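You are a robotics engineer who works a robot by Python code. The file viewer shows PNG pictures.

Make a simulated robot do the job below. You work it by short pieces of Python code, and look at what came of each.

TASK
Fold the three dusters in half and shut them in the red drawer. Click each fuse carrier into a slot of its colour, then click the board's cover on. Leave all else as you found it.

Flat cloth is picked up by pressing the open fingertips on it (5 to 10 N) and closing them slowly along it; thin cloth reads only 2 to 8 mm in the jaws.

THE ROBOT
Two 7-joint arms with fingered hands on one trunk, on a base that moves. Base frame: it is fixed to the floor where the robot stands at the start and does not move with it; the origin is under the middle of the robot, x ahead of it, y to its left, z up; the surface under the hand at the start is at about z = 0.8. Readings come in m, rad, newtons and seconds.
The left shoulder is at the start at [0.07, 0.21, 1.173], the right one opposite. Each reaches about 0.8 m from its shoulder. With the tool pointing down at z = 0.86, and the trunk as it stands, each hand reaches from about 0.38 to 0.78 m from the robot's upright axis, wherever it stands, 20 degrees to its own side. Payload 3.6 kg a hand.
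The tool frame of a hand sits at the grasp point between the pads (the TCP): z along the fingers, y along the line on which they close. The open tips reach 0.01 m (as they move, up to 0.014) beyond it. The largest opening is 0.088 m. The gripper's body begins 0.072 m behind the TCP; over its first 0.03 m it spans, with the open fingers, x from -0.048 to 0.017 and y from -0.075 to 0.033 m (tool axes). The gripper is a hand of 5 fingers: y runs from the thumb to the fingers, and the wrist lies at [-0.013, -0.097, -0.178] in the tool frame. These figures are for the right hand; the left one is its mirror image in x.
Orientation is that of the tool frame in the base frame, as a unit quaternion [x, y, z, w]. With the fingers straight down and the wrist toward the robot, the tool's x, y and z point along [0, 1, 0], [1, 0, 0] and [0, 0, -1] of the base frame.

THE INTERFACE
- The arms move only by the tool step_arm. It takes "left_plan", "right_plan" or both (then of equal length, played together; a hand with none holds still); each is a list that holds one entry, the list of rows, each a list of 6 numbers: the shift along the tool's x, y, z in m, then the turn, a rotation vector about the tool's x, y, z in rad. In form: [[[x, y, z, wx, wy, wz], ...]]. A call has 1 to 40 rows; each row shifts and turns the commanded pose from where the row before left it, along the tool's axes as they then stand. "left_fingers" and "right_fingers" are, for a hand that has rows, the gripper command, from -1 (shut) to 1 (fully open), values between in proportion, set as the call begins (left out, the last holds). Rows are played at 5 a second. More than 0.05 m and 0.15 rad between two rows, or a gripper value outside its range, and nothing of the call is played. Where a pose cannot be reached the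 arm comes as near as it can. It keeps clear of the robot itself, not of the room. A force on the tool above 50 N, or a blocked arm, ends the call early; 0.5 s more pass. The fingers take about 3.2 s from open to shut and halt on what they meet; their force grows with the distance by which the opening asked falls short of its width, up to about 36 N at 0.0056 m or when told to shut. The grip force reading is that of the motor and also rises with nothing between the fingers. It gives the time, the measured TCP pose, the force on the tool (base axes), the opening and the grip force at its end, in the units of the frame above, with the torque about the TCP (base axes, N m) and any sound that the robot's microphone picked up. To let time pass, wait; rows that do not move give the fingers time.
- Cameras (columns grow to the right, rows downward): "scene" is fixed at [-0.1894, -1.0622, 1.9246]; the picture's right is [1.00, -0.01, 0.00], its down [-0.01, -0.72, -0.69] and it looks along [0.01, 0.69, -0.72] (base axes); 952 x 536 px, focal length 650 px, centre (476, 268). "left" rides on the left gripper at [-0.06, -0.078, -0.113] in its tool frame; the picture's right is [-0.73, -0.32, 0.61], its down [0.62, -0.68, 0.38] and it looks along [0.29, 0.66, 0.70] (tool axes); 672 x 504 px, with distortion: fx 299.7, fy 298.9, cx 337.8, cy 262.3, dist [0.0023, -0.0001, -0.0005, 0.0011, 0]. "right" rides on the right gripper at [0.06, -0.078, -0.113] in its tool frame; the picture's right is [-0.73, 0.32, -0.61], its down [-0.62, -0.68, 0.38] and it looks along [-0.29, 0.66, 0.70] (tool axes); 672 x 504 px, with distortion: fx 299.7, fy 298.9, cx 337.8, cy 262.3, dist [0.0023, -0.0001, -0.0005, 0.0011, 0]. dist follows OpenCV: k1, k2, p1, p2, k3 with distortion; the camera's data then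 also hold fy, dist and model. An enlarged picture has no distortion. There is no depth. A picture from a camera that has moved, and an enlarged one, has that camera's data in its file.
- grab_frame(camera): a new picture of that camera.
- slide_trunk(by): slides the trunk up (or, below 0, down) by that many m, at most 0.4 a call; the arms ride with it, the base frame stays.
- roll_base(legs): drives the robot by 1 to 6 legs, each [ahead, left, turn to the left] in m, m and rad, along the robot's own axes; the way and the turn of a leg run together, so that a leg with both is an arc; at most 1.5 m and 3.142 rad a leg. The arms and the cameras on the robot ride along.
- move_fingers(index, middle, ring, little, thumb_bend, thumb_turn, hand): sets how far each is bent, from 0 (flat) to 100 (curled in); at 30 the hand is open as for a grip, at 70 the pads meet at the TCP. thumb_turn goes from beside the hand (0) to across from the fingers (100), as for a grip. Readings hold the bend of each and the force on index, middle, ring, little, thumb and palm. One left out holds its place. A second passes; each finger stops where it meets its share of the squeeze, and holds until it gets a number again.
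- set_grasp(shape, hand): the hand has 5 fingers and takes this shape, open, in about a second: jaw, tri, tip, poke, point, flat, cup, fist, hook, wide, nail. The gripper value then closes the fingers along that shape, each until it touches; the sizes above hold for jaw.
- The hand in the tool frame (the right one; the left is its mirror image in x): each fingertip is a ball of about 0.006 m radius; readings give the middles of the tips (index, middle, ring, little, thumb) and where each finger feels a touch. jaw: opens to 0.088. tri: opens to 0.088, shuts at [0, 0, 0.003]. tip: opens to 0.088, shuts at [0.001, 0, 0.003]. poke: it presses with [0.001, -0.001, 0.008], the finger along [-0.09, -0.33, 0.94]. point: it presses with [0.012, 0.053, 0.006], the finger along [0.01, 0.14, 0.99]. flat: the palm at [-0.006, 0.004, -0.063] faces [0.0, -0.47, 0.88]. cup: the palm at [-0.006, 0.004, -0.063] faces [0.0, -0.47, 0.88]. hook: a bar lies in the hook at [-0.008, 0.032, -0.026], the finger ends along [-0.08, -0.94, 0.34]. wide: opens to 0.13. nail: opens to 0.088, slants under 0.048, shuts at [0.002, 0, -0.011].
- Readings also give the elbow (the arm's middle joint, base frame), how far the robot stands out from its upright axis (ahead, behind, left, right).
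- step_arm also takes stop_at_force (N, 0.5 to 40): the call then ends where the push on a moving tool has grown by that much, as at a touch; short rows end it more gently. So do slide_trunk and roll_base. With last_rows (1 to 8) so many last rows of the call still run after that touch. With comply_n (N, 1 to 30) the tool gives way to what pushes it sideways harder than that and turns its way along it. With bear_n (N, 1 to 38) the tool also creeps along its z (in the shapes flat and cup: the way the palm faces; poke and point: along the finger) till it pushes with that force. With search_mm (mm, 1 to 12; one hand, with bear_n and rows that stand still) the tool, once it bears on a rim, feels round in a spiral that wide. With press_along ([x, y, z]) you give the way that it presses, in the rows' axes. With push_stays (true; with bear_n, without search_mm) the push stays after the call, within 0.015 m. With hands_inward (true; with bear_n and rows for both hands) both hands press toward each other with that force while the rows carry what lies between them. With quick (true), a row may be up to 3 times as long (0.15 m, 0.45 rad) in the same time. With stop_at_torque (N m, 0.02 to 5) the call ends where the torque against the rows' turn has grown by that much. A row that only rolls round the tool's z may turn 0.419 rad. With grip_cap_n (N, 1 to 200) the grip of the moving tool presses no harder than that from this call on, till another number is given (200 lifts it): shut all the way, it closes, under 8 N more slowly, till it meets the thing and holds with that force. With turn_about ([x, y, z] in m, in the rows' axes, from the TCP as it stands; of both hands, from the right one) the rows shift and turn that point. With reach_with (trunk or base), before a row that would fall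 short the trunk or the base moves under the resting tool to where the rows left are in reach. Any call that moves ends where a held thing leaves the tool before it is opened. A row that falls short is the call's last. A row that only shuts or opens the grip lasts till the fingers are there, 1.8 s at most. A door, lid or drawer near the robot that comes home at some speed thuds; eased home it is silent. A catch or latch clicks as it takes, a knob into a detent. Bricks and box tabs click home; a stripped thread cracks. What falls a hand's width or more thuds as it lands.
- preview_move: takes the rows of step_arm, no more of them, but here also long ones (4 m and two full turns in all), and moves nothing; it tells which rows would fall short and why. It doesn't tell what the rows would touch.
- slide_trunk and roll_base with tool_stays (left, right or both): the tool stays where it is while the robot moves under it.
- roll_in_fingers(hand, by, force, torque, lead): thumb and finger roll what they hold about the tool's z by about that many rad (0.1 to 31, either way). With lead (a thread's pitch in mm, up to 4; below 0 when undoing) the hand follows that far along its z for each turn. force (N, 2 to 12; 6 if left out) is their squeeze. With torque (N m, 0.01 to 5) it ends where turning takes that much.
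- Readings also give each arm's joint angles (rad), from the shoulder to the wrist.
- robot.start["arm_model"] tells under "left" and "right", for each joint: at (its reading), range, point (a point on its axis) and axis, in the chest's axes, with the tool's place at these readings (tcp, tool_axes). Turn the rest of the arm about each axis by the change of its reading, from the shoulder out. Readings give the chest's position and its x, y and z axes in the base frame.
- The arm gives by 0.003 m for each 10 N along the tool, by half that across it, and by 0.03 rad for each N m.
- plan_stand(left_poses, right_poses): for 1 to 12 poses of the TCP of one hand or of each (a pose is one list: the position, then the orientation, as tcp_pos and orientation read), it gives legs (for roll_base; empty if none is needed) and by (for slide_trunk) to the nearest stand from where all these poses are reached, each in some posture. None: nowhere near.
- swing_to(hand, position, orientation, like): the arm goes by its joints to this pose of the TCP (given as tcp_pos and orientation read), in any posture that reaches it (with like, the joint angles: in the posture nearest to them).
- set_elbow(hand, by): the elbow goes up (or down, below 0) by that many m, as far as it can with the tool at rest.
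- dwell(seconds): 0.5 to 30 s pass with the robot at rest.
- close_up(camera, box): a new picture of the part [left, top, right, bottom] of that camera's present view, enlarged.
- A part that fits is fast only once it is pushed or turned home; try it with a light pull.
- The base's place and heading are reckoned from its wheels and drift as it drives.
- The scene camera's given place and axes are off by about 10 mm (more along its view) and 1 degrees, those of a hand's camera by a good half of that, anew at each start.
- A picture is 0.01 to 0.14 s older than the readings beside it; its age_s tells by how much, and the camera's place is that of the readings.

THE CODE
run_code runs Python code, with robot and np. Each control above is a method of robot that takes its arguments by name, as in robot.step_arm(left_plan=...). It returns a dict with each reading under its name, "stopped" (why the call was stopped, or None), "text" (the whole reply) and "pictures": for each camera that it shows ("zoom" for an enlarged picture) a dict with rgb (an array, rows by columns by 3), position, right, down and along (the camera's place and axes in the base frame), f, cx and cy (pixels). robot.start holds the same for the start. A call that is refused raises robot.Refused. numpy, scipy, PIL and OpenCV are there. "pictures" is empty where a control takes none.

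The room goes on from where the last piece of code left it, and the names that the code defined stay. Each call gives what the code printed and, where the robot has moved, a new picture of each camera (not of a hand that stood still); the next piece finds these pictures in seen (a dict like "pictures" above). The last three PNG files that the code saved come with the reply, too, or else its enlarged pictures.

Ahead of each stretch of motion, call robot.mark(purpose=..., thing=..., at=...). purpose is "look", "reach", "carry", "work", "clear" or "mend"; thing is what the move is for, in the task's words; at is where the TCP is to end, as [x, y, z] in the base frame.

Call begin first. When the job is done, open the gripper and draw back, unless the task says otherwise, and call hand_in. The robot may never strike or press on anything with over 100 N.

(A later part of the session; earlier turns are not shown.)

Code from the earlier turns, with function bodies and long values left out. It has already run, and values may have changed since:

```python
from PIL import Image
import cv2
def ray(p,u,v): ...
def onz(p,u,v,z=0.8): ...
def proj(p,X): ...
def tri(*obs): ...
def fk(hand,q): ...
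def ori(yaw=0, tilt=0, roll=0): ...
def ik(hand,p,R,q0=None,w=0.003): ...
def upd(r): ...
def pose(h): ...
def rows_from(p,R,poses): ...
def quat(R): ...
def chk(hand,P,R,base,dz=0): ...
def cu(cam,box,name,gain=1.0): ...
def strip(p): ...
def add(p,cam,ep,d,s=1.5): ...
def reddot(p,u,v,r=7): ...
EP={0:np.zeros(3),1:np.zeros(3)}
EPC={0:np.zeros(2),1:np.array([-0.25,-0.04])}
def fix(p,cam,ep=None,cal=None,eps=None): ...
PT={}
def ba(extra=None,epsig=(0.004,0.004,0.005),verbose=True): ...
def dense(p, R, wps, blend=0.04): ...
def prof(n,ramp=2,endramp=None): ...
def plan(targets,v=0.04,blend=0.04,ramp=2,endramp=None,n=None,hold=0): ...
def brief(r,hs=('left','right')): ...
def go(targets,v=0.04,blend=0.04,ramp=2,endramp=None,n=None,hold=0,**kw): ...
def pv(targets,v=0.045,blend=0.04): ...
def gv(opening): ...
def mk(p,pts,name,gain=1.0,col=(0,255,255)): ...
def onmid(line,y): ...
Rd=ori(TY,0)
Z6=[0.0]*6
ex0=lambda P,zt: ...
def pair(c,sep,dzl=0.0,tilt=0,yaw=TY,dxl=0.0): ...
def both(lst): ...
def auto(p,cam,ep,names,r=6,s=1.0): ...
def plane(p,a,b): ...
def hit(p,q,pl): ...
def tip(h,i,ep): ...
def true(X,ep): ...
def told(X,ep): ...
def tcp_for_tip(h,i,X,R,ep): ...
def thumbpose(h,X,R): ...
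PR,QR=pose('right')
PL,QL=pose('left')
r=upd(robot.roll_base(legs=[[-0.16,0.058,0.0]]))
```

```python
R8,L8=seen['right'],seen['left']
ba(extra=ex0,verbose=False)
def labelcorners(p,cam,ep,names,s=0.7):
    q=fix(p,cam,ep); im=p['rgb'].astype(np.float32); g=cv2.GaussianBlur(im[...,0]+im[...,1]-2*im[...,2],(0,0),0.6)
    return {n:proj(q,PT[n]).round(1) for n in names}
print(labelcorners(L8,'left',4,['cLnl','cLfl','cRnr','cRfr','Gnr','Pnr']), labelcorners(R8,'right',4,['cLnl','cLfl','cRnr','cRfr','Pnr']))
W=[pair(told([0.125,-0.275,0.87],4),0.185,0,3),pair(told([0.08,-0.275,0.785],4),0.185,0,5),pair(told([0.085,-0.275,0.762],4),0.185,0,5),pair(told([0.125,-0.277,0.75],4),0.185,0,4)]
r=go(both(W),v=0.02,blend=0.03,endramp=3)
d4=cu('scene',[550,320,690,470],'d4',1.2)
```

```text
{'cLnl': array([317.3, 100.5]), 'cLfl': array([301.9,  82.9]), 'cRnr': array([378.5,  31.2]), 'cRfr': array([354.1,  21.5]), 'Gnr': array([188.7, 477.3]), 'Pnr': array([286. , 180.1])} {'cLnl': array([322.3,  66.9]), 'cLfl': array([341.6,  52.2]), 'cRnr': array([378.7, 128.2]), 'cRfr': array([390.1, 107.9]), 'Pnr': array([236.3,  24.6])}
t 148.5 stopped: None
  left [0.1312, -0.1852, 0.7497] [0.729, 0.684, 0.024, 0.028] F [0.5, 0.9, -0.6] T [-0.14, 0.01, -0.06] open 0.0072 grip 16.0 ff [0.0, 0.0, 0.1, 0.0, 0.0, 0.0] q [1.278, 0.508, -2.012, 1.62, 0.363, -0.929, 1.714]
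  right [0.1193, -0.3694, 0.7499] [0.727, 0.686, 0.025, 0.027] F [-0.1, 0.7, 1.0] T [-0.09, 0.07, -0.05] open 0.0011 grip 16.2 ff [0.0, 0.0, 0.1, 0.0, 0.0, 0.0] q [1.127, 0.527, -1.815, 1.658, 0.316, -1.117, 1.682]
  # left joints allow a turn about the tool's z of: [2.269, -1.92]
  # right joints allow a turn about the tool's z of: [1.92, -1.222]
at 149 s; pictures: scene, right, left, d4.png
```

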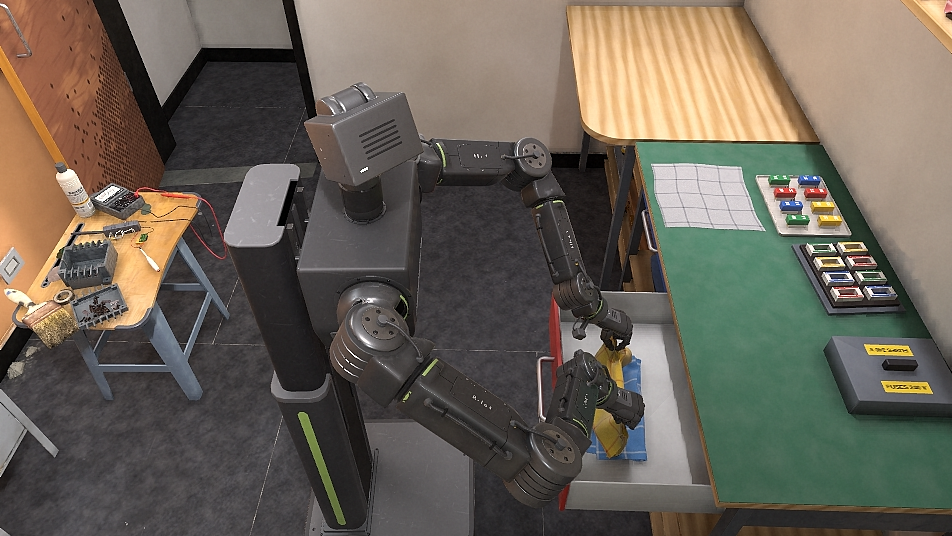

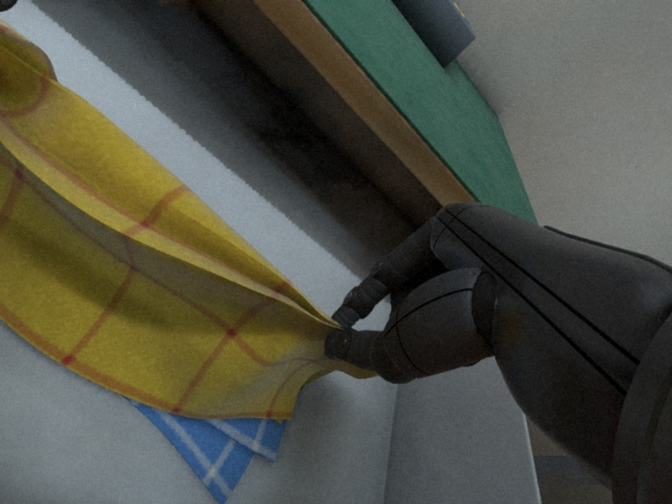

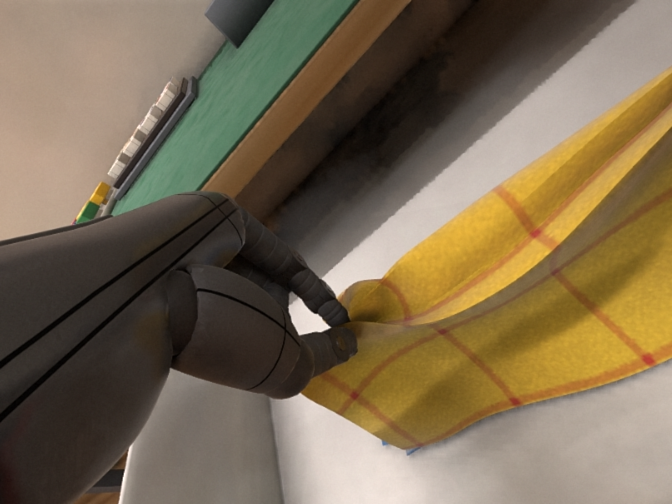

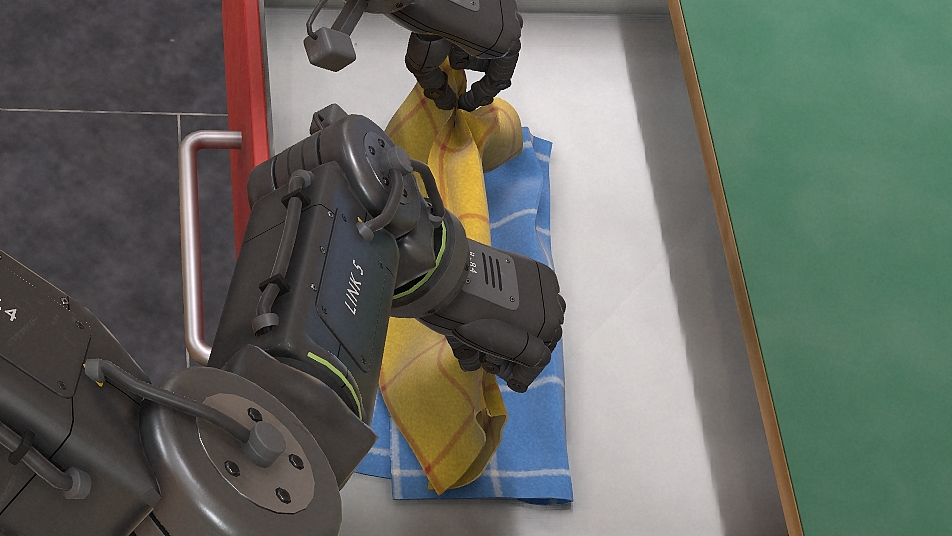

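```python
W=[pair(told([0.165,-0.279,0.738],4),0.186,0.003,3)]
r=go(both(W),v=0.01,ramp=1)
d4=cu('scene',[570,320,690,470],'d4',1.2)
```

```text
t 150.6 stopped: None
  left [0.1705, -0.186, 0.7409] [0.729, 0.684, 0.018, 0.02] F [0.4, 0.7, -0.6] T [-0.11, -0.02, -0.05] open 0.0072 grip 16.3 ff [0.0, 0.0, 0.0, 0.1, 0.1, 0.0] q [1.29, 0.426, -2.021, 1.414, 0.478, -0.801, 1.627]
  right [0.1597, -0.372, 0.7377] [0.728, 0.686, 0.017, 0.02] F [0.3, 0.4, 0.5] T [-0.05, 0.09, -0.03] open 0.0011 grip 16.1 ff [0.1, 0.0, 0.0, 0.0, 0.1, 0.1] q [1.127, 0.459, -1.789, 1.449, 0.398, -0.995, 1.585]
  # left joints allow a turn about the tool's z of: [0.873, -1.571]
  # right joints allow a turn about the tool's z of: [1.571, -0.873]
at 151 s; pictures: scene, right, left, d4.png
```

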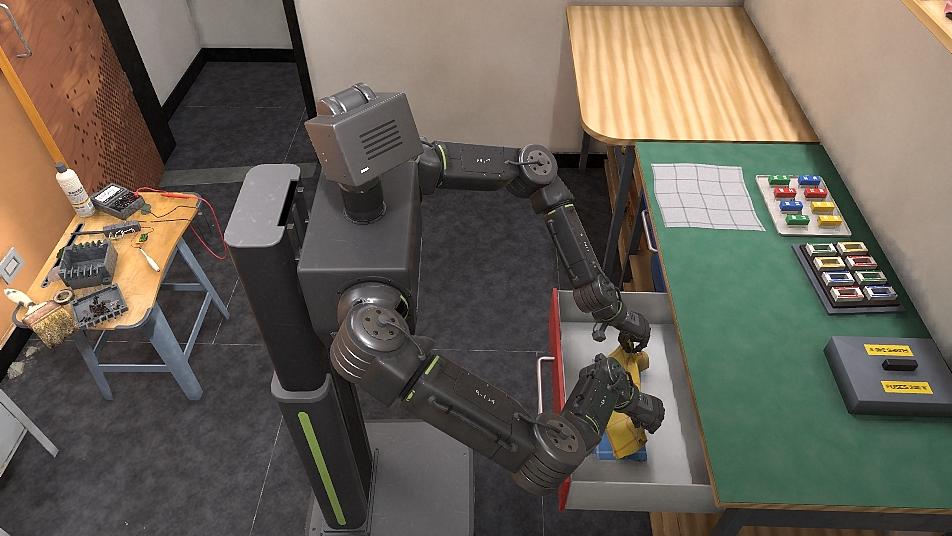

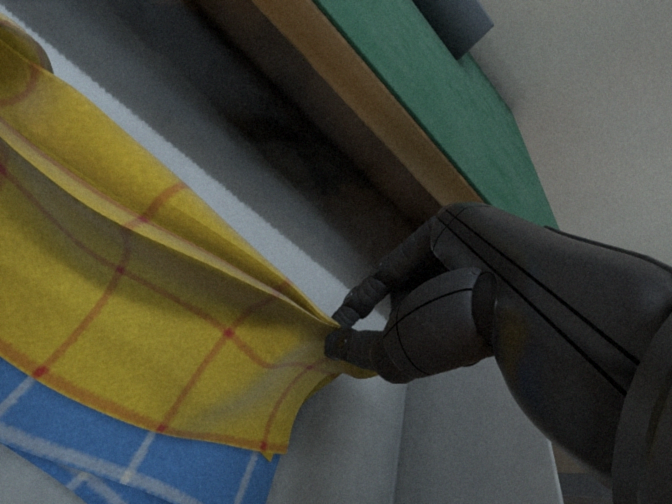

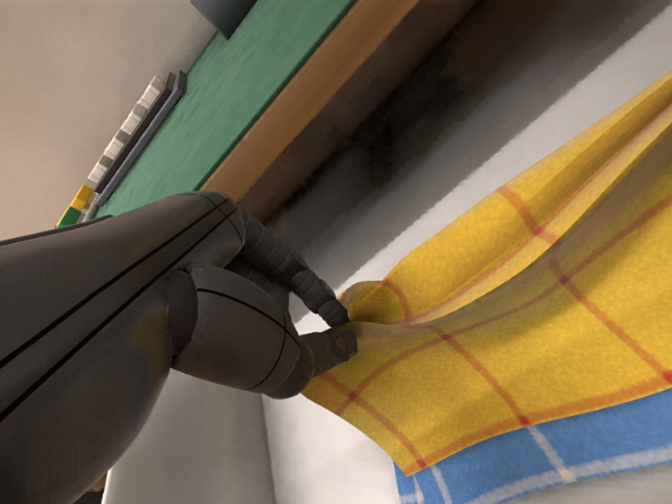

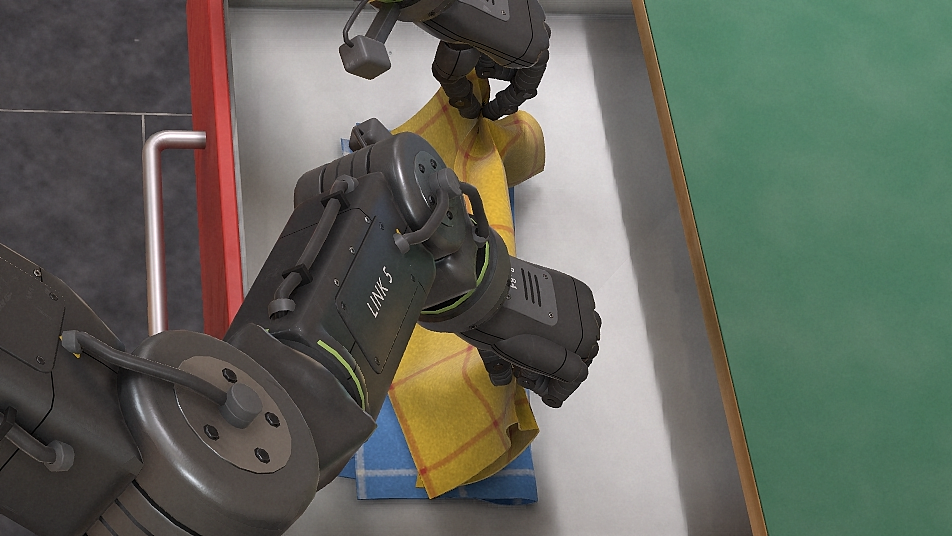

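```python
d5=cu('scene',[605,330,665,385],'d5',1.3)
d2=cu('left',[280,230,480,400],'d2',1.3)
d1=cu('right',[0,0,140,140],'d1',2.0)
```

```text
at 151 s; pictures: d5.png, d2.png, d1.png
```

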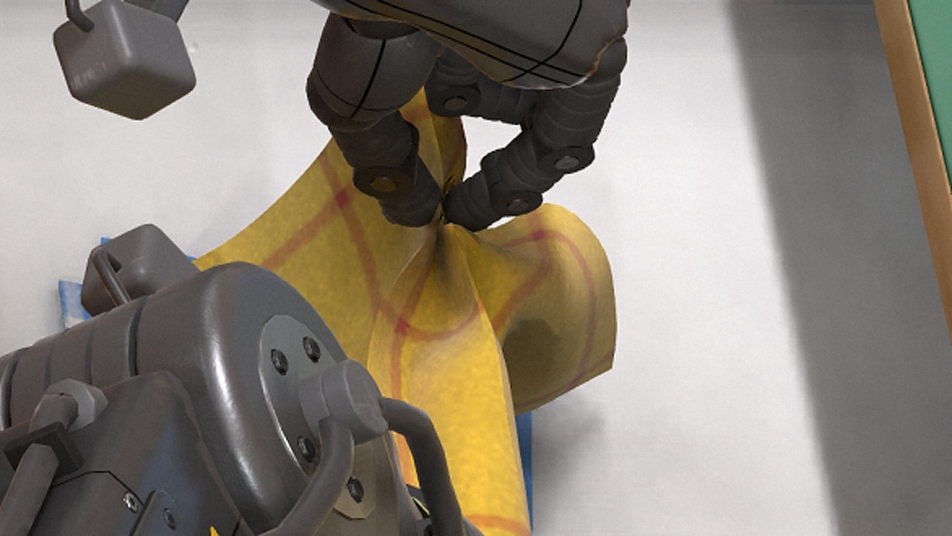

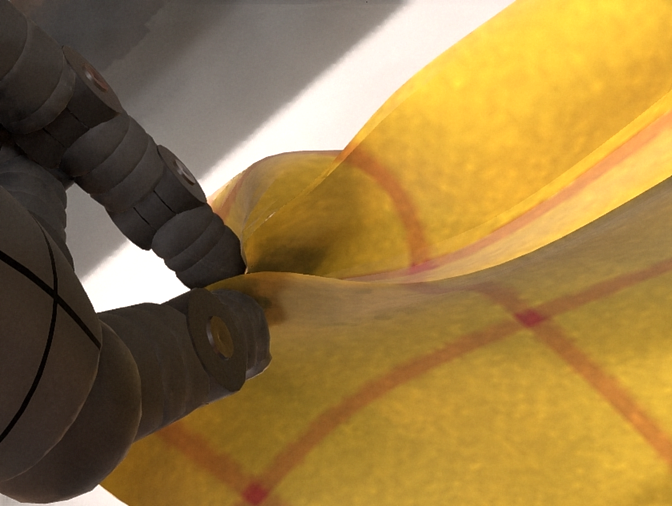

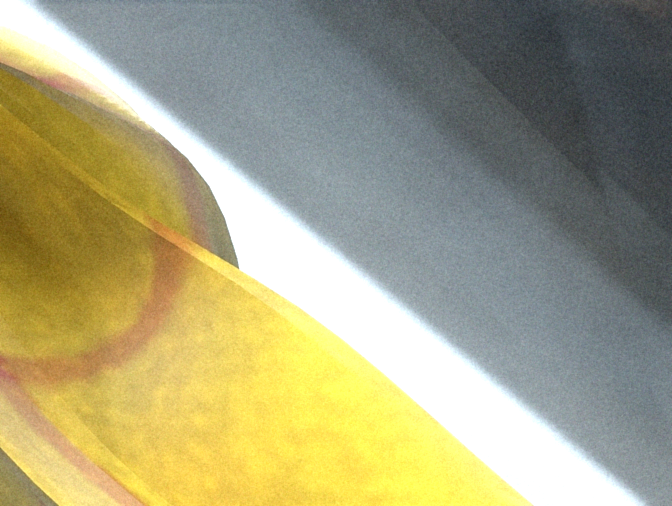

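```python
D5=fix(d5,'scene'); pin=(tip('left',0,4)+tip('left',4,4))/2; print(pin,proj(D5,pin))
for n,q in dict(y30=(540,235),corner=(612,368),hem=(520,412),y20=(425,105),y10=(343,199),y21=(402,327)).items():
    print(n,[(z,onz(D5,*q,z)[:2].round(3).tolist(),round(float(np.linalg.norm(onz(D5,*q,z)-pin)),3)) for z in (0.73,0.71,0.69,0.67,0.655)])
```

```text
[ 0.1689 -0.1859  0.7388] [447.9788 187.1473]
y30 [(0.73, [0.191, -0.194], 0.025), (0.71, [0.197, -0.179], 0.041), (0.69, [0.203, -0.164], 0.064), (0.67, [0.21, -0.15], 0.088), (0.655, [0.215, -0.139], 0.106)]
corner [(0.73, [0.2, -0.231], 0.056), (0.71, [0.207, -0.217], 0.057), (0.69, [0.213, -0.203], 0.068), (0.67, [0.22, -0.189], 0.086), (0.655, [0.225, -0.179], 0.101)]
hem [(0.73, [0.177, -0.243], 0.058), (0.71, [0.183, -0.229], 0.054), (0.69, [0.189, -0.216], 0.061), (0.67, [0.195, -0.202], 0.075), (0.655, [0.2, -0.192], 0.089)]
y20 [(0.73, [0.17, -0.155], 0.032), (0.71, [0.177, -0.14], 0.055), (0.69, [0.183, -0.125], 0.079), (0.67, [0.189, -0.11], 0.105), (0.655, [0.193, -0.098], 0.124)]
y10 [(0.73, [0.146, -0.183], 0.024), (0.71, [0.152, -0.168], 0.038), (0.69, [0.158, -0.153], 0.06), (0.67, [0.163, -0.138], 0.084), (0.655, [0.168, -0.127], 0.102)]
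y21 [(0.73, [0.154, -0.219], 0.038), (0.71, [0.16, -0.205], 0.036), (0.69, [0.165, -0.191], 0.049), (0.67, [0.171, -0.177], 0.069), (0.655, [0.175, -0.166], 0.086)]
at 151 s; pictures: none, as the robot has not moved
```

```python
robot.mark(purpose='mend',thing='yellow duster',at=[0.10,-0.365,0.68])
W=[pair(told([0.195,-0.281,0.778],4),0.185,0,14),pair(told([0.226,-0.283,0.775],4),0.185,0,25),pair(told([0.224,-0.283,0.757],4),0.185,0,25),pair(told([0.18,-0.28,0.742],4),0.185,0,14)]
r=robot.preview_move(**plan(both(W),0.014,0.012)); print(r['text'].split('\n')[0])
if 'every row' in r['text']:
    r=go(both(W),v=0.014,blend=0.012)
    d4=cu('scene',[580,320,700,470],'d4',1.2)
```

```text
every row is in reach
t 154.7 stopped: None
  left [0.1859, -0.1875, 0.7423] [0.722, 0.681, 0.084, 0.087] F [1.2, 0.1, -0.6] T [0.0, 0.05, 0.02] open 0.0068 grip 15.9 ff [0.0, 0.0, 0.0, 0.0, 0.1, 0.1] q [1.21, 0.435, -1.981, 1.414, 0.148, -0.857, 1.812]
  right [0.1743, -0.3722, 0.7423] [0.725, 0.678, 0.084, 0.088] F [0.6, 0.3, 1.3] T [-0.04, 0.2, -0.01] open 0.0011 grip 16.1 ff [0.0, 0.0, 0.0, 0.0, 0.1, 0.0] q [1.061, 0.461, -1.768, 1.459, 0.105, -1.03, 1.733]
  # left joints allow a turn about the tool's z of: [2.094, -1.745]
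  # right joints allow a turn about the tool's z of: [1.92, -2.269]
at 155 s; pictures: scene, right, left, d4.png
```

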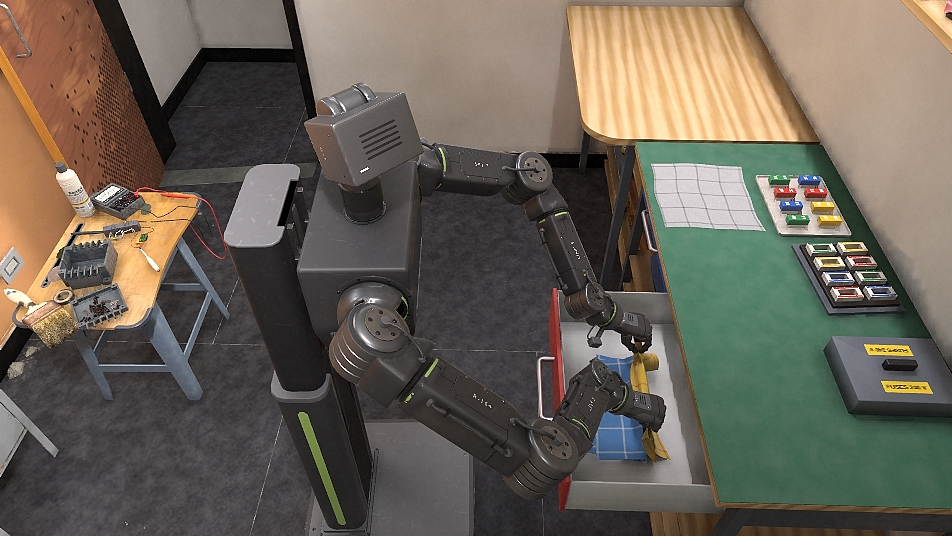

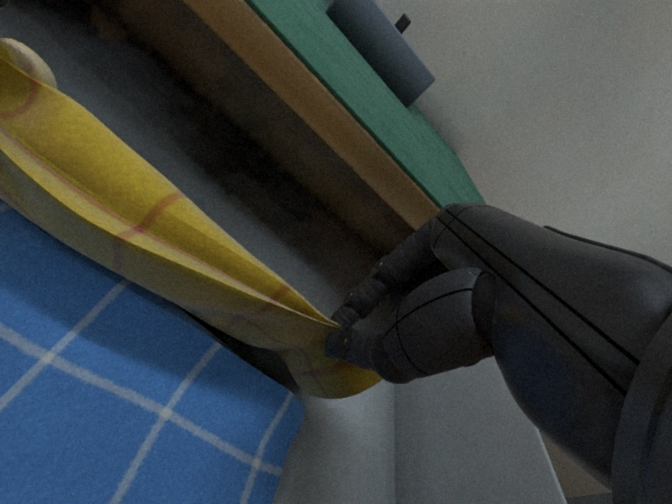

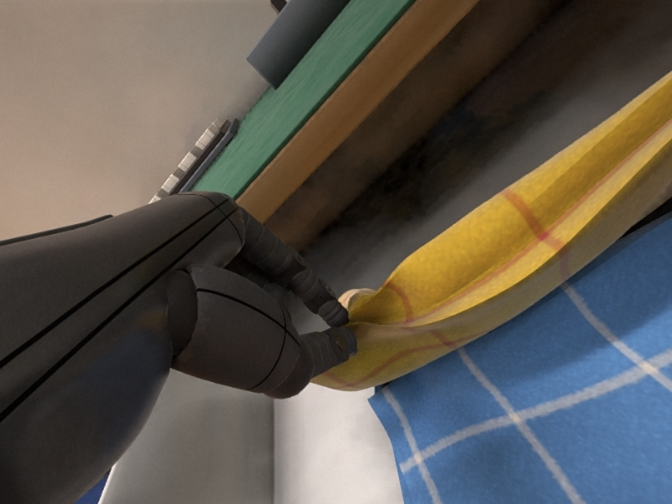

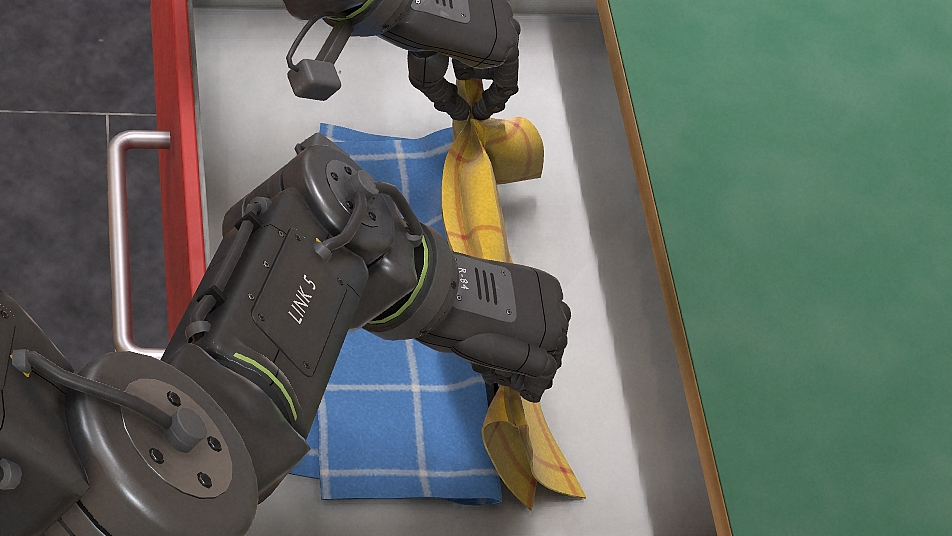

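```python
W=[pair(told([0.135,-0.277,0.725],4),0.185,0,6),pair(told([0.108,-0.275,0.688],4),0.186,0,0),pair(told([0.103,-0.275,0.678],4),0.186,0,0)]
r=go(both(W),v=0.011,blend=0.012,ramp=1)
d4=cu('scene',[570,330,690,470],'d4',1.2)
```

```text
t 157.7 stopped: None
  left [0.1081, -0.1821, 0.678] [0.727, 0.687, 0.001, -0.001] F [0.8, 0.0, 0.3] T [0.01, 0.09, 0.01] open 0.0061 grip 15.5 ff [0.0, 0.0, 0.1, 0.0, 0.0, 0.0] q [1.14, 0.445, -2.032, 1.456, 0.326, -0.846, 1.738]
  right [0.0967, -0.3675, 0.6776] [0.728, 0.685, -0.002, -0.002] F [0.9, 0.7, 0.8] T [-0.08, 0.16, -0.02] open 0.0011 grip 16.4 ff [0.0, 0.1, 0.1, 0.0, 0.1, 0.0] q [0.993, 0.459, -1.822, 1.484, 0.284, -1.014, 1.691]
  # left joints allow a turn about the tool's z of: [1.92, -1.745]
  # right joints allow a turn about the tool's z of: [1.745, -2.269]
at 158 s; pictures: scene, right, left, d4.png
```

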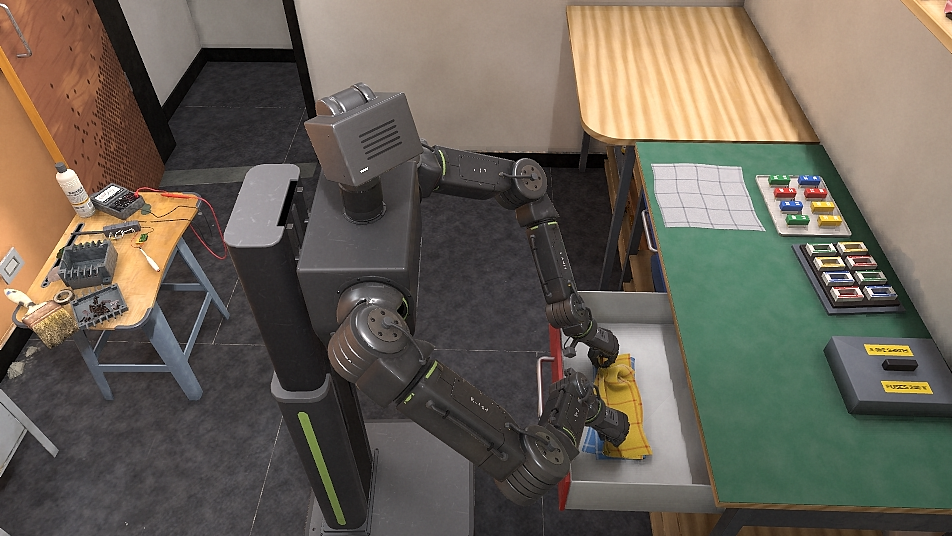

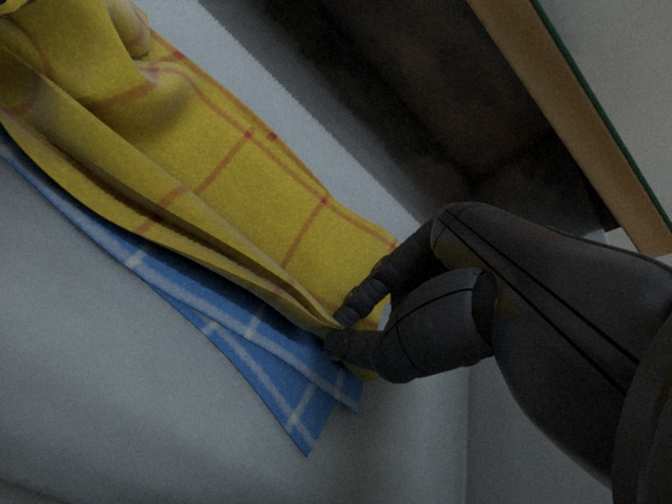

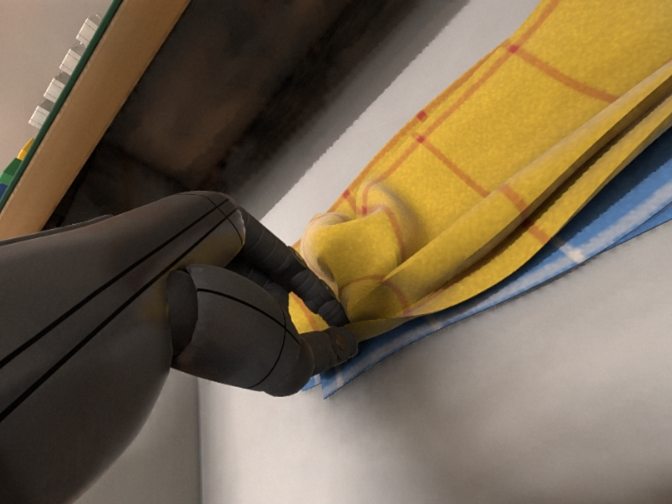

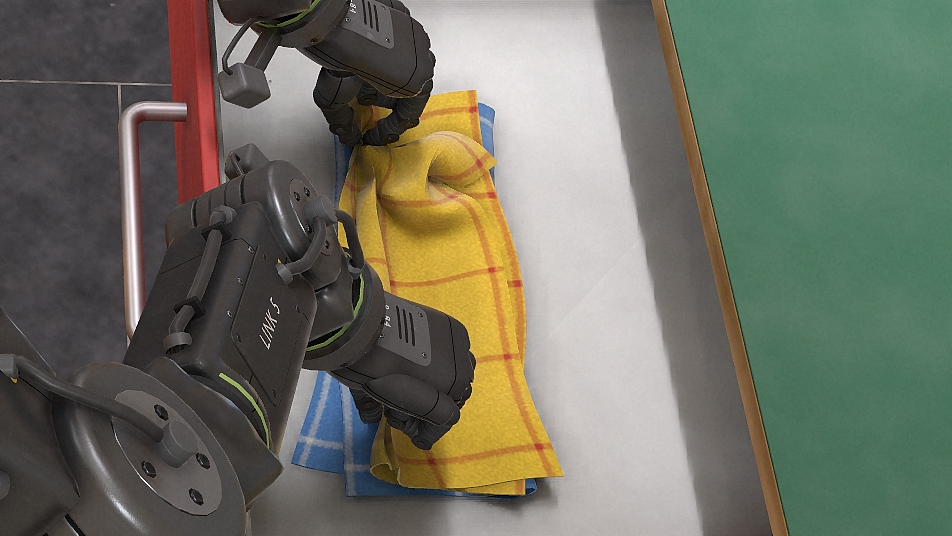

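```python
PR,QR=pose('right'); PL,QL=pose('left')
robot.mark(purpose='clear',thing='yellow duster',at=[float(x) for x in PR+[0,0,0.035]])
pl=plan({'right':[(PR+[0,0,0.035],QR)],'left':[(PL+[0,0,0.035],QL)]},v=0.009,ramp=1)
r=upd(robot.step_arm(right_plan=[[Z6]*6+pl['right_plan'][0]],left_plan=[[Z6]*6+pl['left_plan'][0]],left_fingers=gv(0.035),right_fingers=gv(0.035))); brief(r)
d4=cu('scene',[570,330,690,470],'d4',1.2)
d5=cu('scene',[590,340,660,400],'d5',1.2)
```

```text
t 161.3 stopped: None
  left [0.108, -0.1822, 0.7128] [0.727, 0.686, 0.001, -0.001] F [0.5, -0.1, -0.9] T [-0.01, -0.02, -0.02] open 0.0346 grip 0.1 ff [0.1, 0.0, 0.0, 0.1, 0.0, 0.1] q [1.22, 0.487, -2.037, 1.574, 0.382, -0.902, 1.717]
  right [0.0965, -0.3677, 0.7122] [0.729, 0.685, -0.002, -0.002] F [0.6, 0.5, 0.0] T [-0.06, 0.1, -0.04] open 0.0334 grip 0.0 ff [0.0, 0.0, 0.0, 0.0, 0.1, 0.0] q [1.054, 0.506, -1.813, 1.602, 0.335, -1.084, 1.67]
  # left joints allow a turn about the tool's z of: [2.269, -1.92]
  # right joints allow a turn about the tool's z of: [1.745, -1.222]
at 161 s; pictures: scene, right, left, d4.png, d5.png
```

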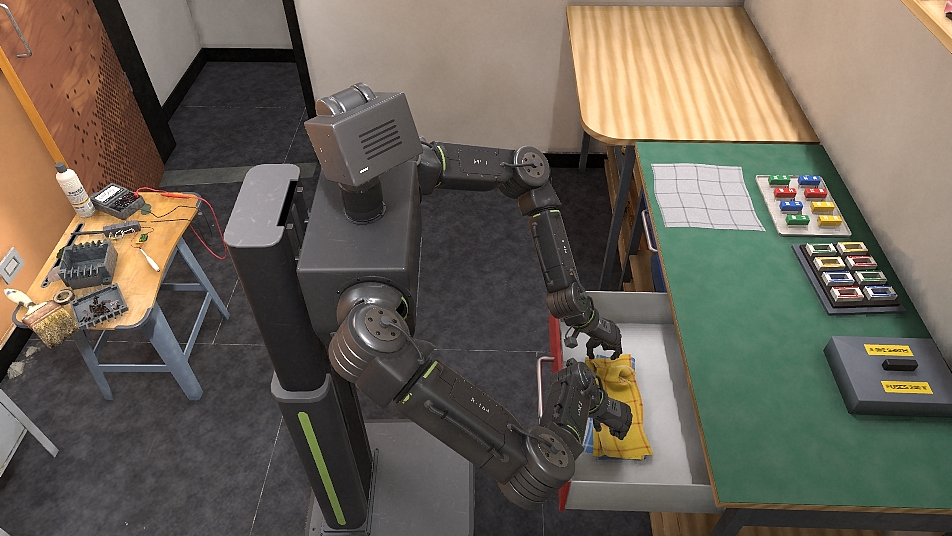

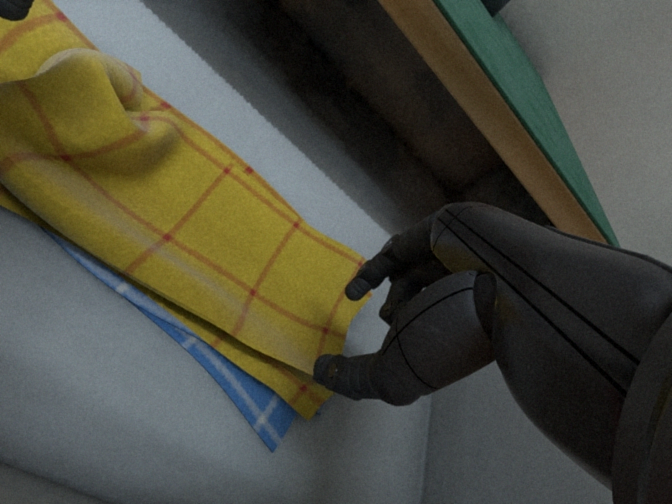

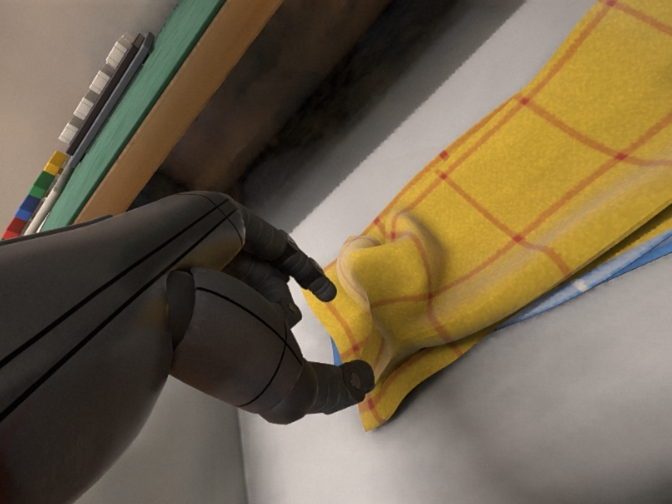

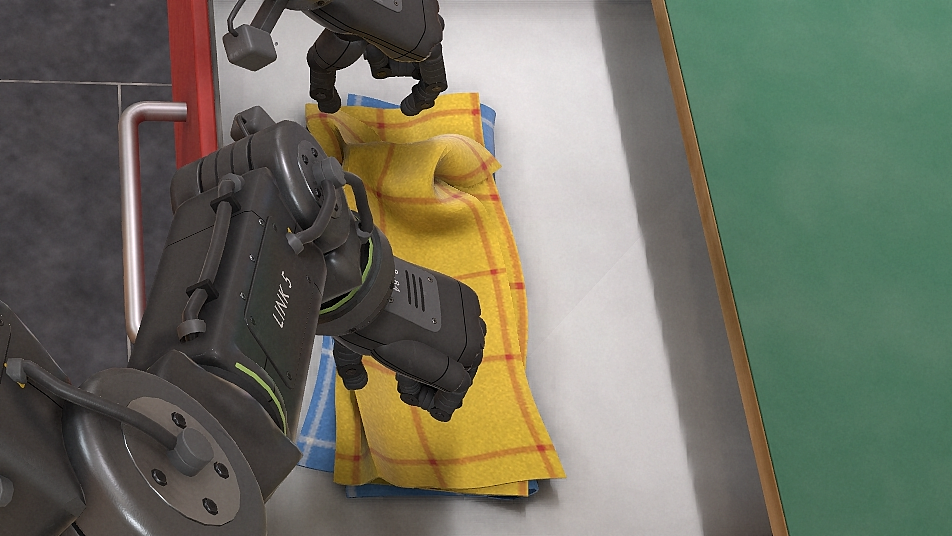

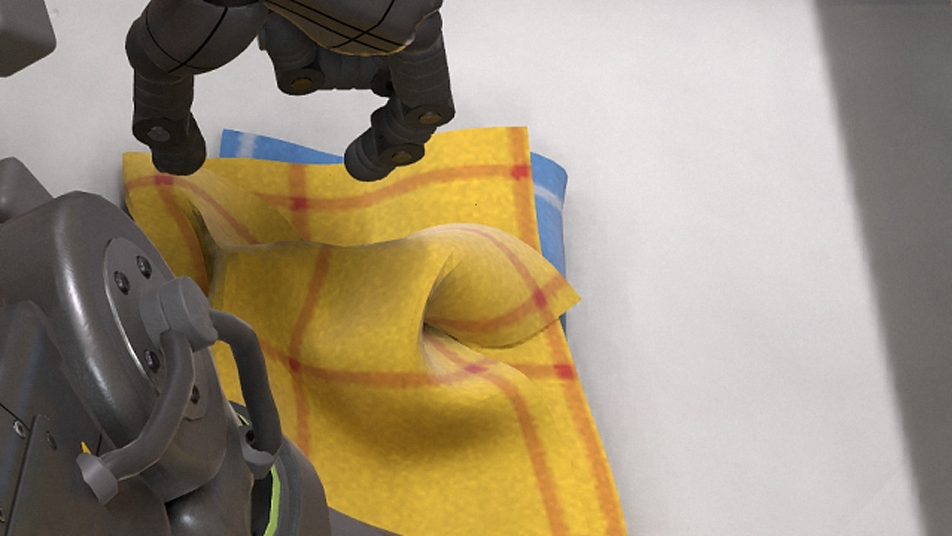

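```python
d2=cu('left',[300,180,480,360],'d2',1.15)
d1=cu('right',[20,20,200,180],'d1',1.8)
```

```text
at 161 s; pictures: d2.png, d1.png
```

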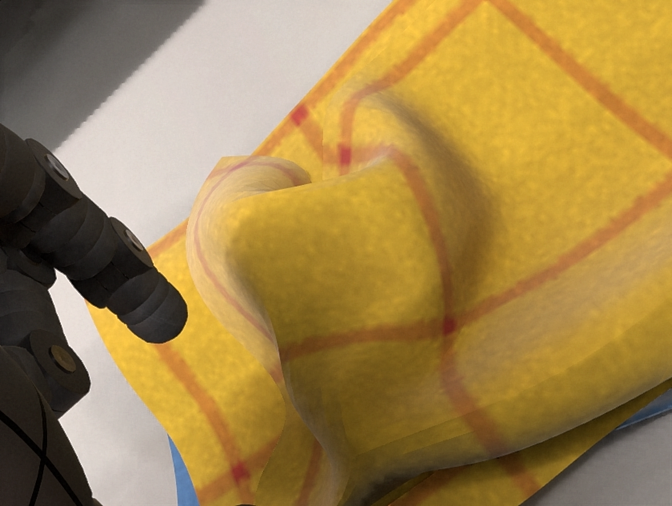

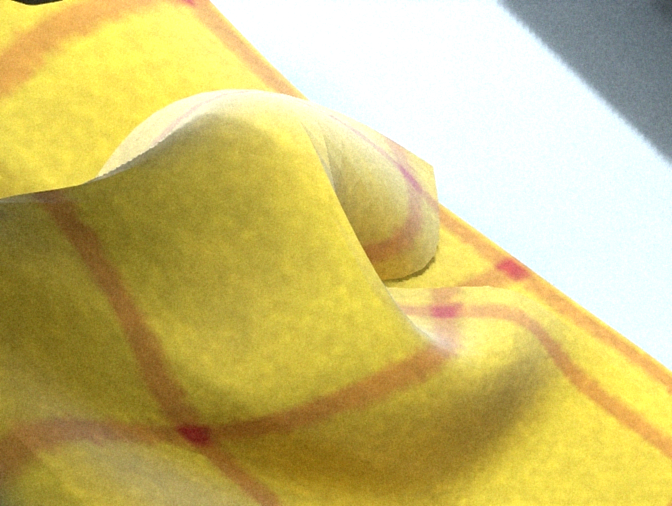

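```python
D5=fix(d5,'scene'); D1=fix(d1,'right',4); D2=fix(d2,'left',4); D4=fix(d4,'scene')
for n,(a,b,c) in dict(y31=((295,367),(194,434),(449,326)),y41=((474,370),(446,311),(345,154)),y01=((564,371),(512,268),(299,115)),C=((580,298),(433,166),(223,157)),y40=((540,298),(403,170),None),y10=((299,203),None,(239,472)),top=((440,245),(215,115),(240,235)),l3=((322,255),(55,195),(283,354))).items():
    ob=[(p,*q) for p,q in ((D5,a),(D1,b),(D2,c)) if q]; print(n,*tri(*ob))
print('bottom corner',onz(D5,526,127,0.66),'right top/bottom',onz(D4,566,479,0.662),onz(D4,528,496,0.66),'fold R',onz(D4,334,484,0.657),'fold L',onz(D4,305,104,0.655))
```

```text
y31 [ 0.1119 -0.223   0.6703] [0.0024, 0.0011, 0.0014]
y41 [ 0.1555 -0.23    0.6786] [0.0024, 0.0008, 0.0016]
y01 [ 0.18   -0.2269  0.673 ] [0.0022, 0.0008, 0.0015]
C [ 0.1877 -0.2052  0.6736] [0.0018, 0.0006, 0.0013]
y40 [ 0.1751 -0.2088  0.6793] [0.0019, 0.0019]
y10 [ 0.123  -0.1635  0.6584] [0.0017, 0.0017]
top [ 0.1471 -0.2014  0.6929] [0.002, 0.0032, 0.0014]
l3 [ 0.1205 -0.198   0.687 ] [0.0037, 0.0013, 0.0026]
bottom corner [ 0.1865 -0.1425  0.66  ] right top/bottom [ 0.1876 -0.408   0.662 ] [ 0.1651 -0.4168  0.66  ] fold R [ 0.0593 -0.4065  0.657 ] fold L [ 0.0773 -0.1459  0.655 ]
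at 161 s; pictures: none, as the robot has not moved
```

```python
T=told([0.151,-0.203,0.683],4); PL,QL=pose('left')
robot.mark(purpose='mend',thing='yellow duster',at=[float(x) for x in T])
r=go({'left':[(T+[0,0,0.028],Rd),(T,Rd)]},v=0.011,blend=0.008,ramp=1,left_fingers=gv(0.05))
Image.fromarray(robot.grab_frame(camera='left')['pictures']['left']['rgb']).save('e0.png')
r=upd(robot.step_arm(left_plan=[[Z6]*2],left_fingers=-1,grip_cap_n=12)); brief(r,['left']); print(r['left_fingertips'])
d5=cu('scene',[590,340,660,400],'d5',1.2)
d2=cu('left',[260,220,440,400],'d2',1.3)
```

```text
t 163.4 stopped: None
  left [0.1514, -0.203, 0.6836] [0.73, 0.684, 0.0, -0.002] F [0.6, 0.5, -1.0] T [-0.08, 0.0, -0.02] open 0.0494 grip 0.1 ff [0.0, 0.0, 0.0, 0.0, 0.1, 0.0] q [1.171, 0.326, -2.026, 1.255, 0.473, -0.756, 1.628]
  # left joints allow a turn about the tool's z of: [1.396, -1.396]
t 167.1 stopped: None
  left [0.1512, -0.203, 0.6835] [0.73, 0.684, -0.001, -0.002] F [0.5, 0.7, -1.2] T [-0.11, -0.02, -0.03] open 0.0 grip 11.8 ff [0.1, 0.1, 0.0, 0.1, 0.1, 0.0] q [1.171, 0.326, -2.026, 1.255, 0.473, -0.756, 1.628]
  # left_mean force: [0.52, 0.63, -1.14]
  # right_mean force: [0.65, 0.55, -0.01]
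  # left joints allow a turn about the tool's z of: [1.396, -1.396]
[[-0.0015, 0.0033, 0.0027], [0.0066, -0.0028, -0.0467], [0.02, -0.0062, -0.0522], [0.0307, -0.0052, -0.0568], [-0.0002, -0.0095, 0.0049]]
at 167 s; pictures: scene, left, e0.png, d5.png, d2.png
```

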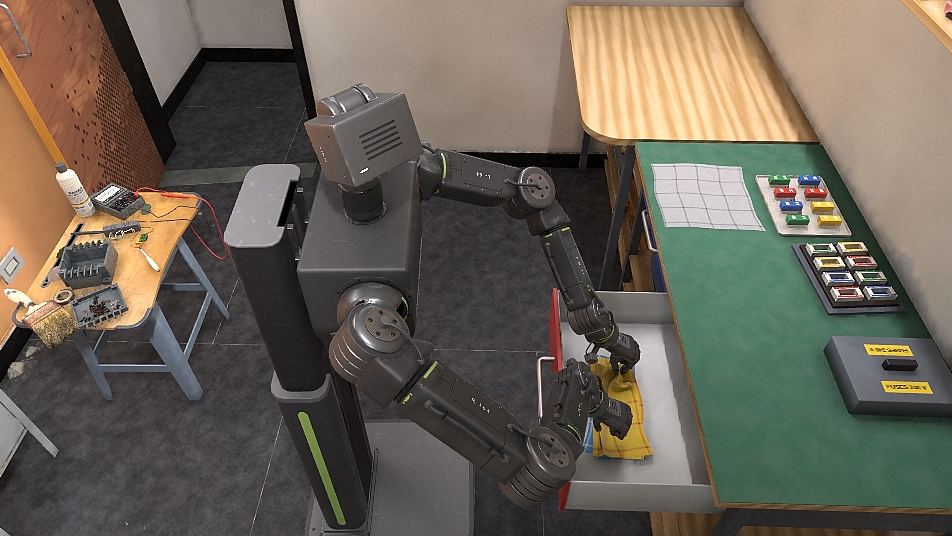

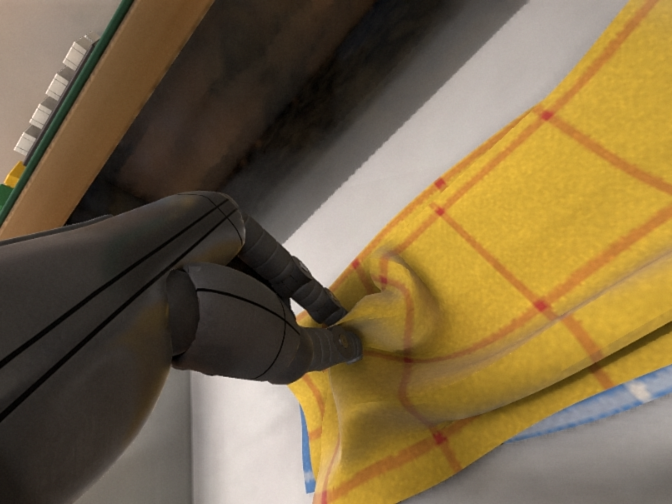

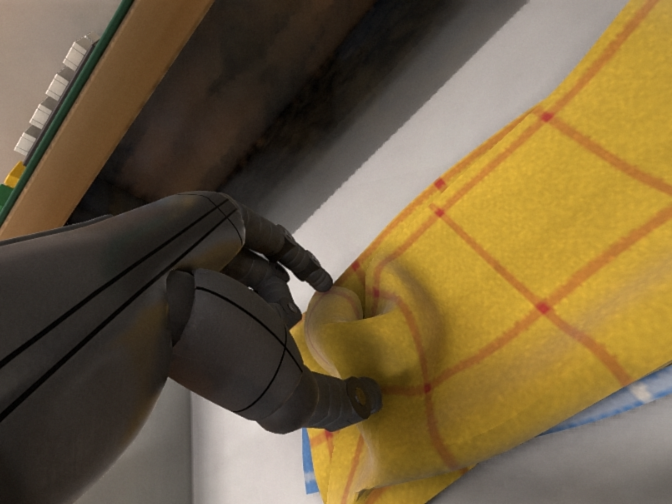

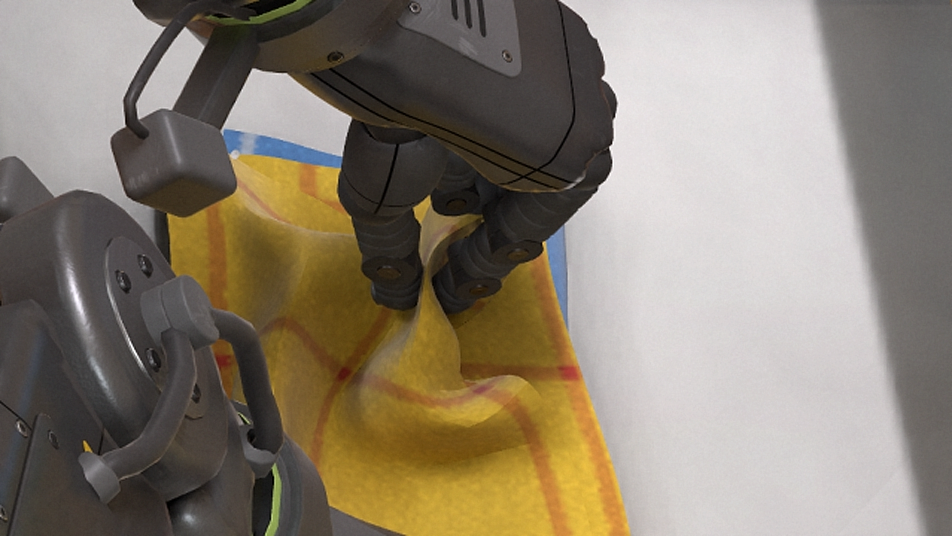

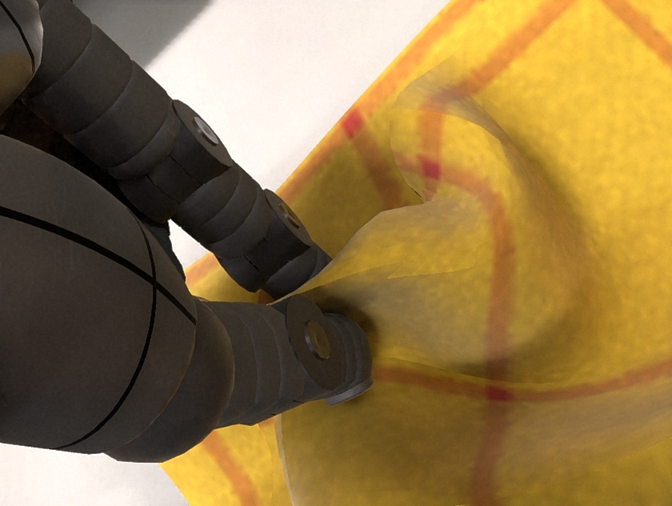

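```python
PL,QL=pose('left')
r=go({'left':[(PL+[-0.005,0.012,0.006],QL),(PL+[-0.008,0.027,0.0],QL)]},v=0.006,blend=0.008,ramp=1)
d5=cu('scene',[590,340,660,400],'d5',1.2)
d2=cu('left',[260,220,480,440],'d2',1.3)
d1=cu('right',[0,0,200,180],'d1',1.8)
```

```text
t 169.0 stopped: None
  left [0.1429, -0.1764, 0.683] [0.73, 0.684, -0.001, -0.002] F [0.9, 0.2, -0.9] T [-0.08, 0.0, -0.02] open 0.0 grip 12.5 ff [0.0, 0.0, 0.0, 0.1, 0.0, 0.0] q [1.183, 0.405, -2.049, 1.33, 0.433, -0.744, 1.66]
  # left joints allow a turn about the tool's z of: [1.571, -1.571]
at 169 s; pictures: scene, left, d5.png, d2.png, d1.png
```

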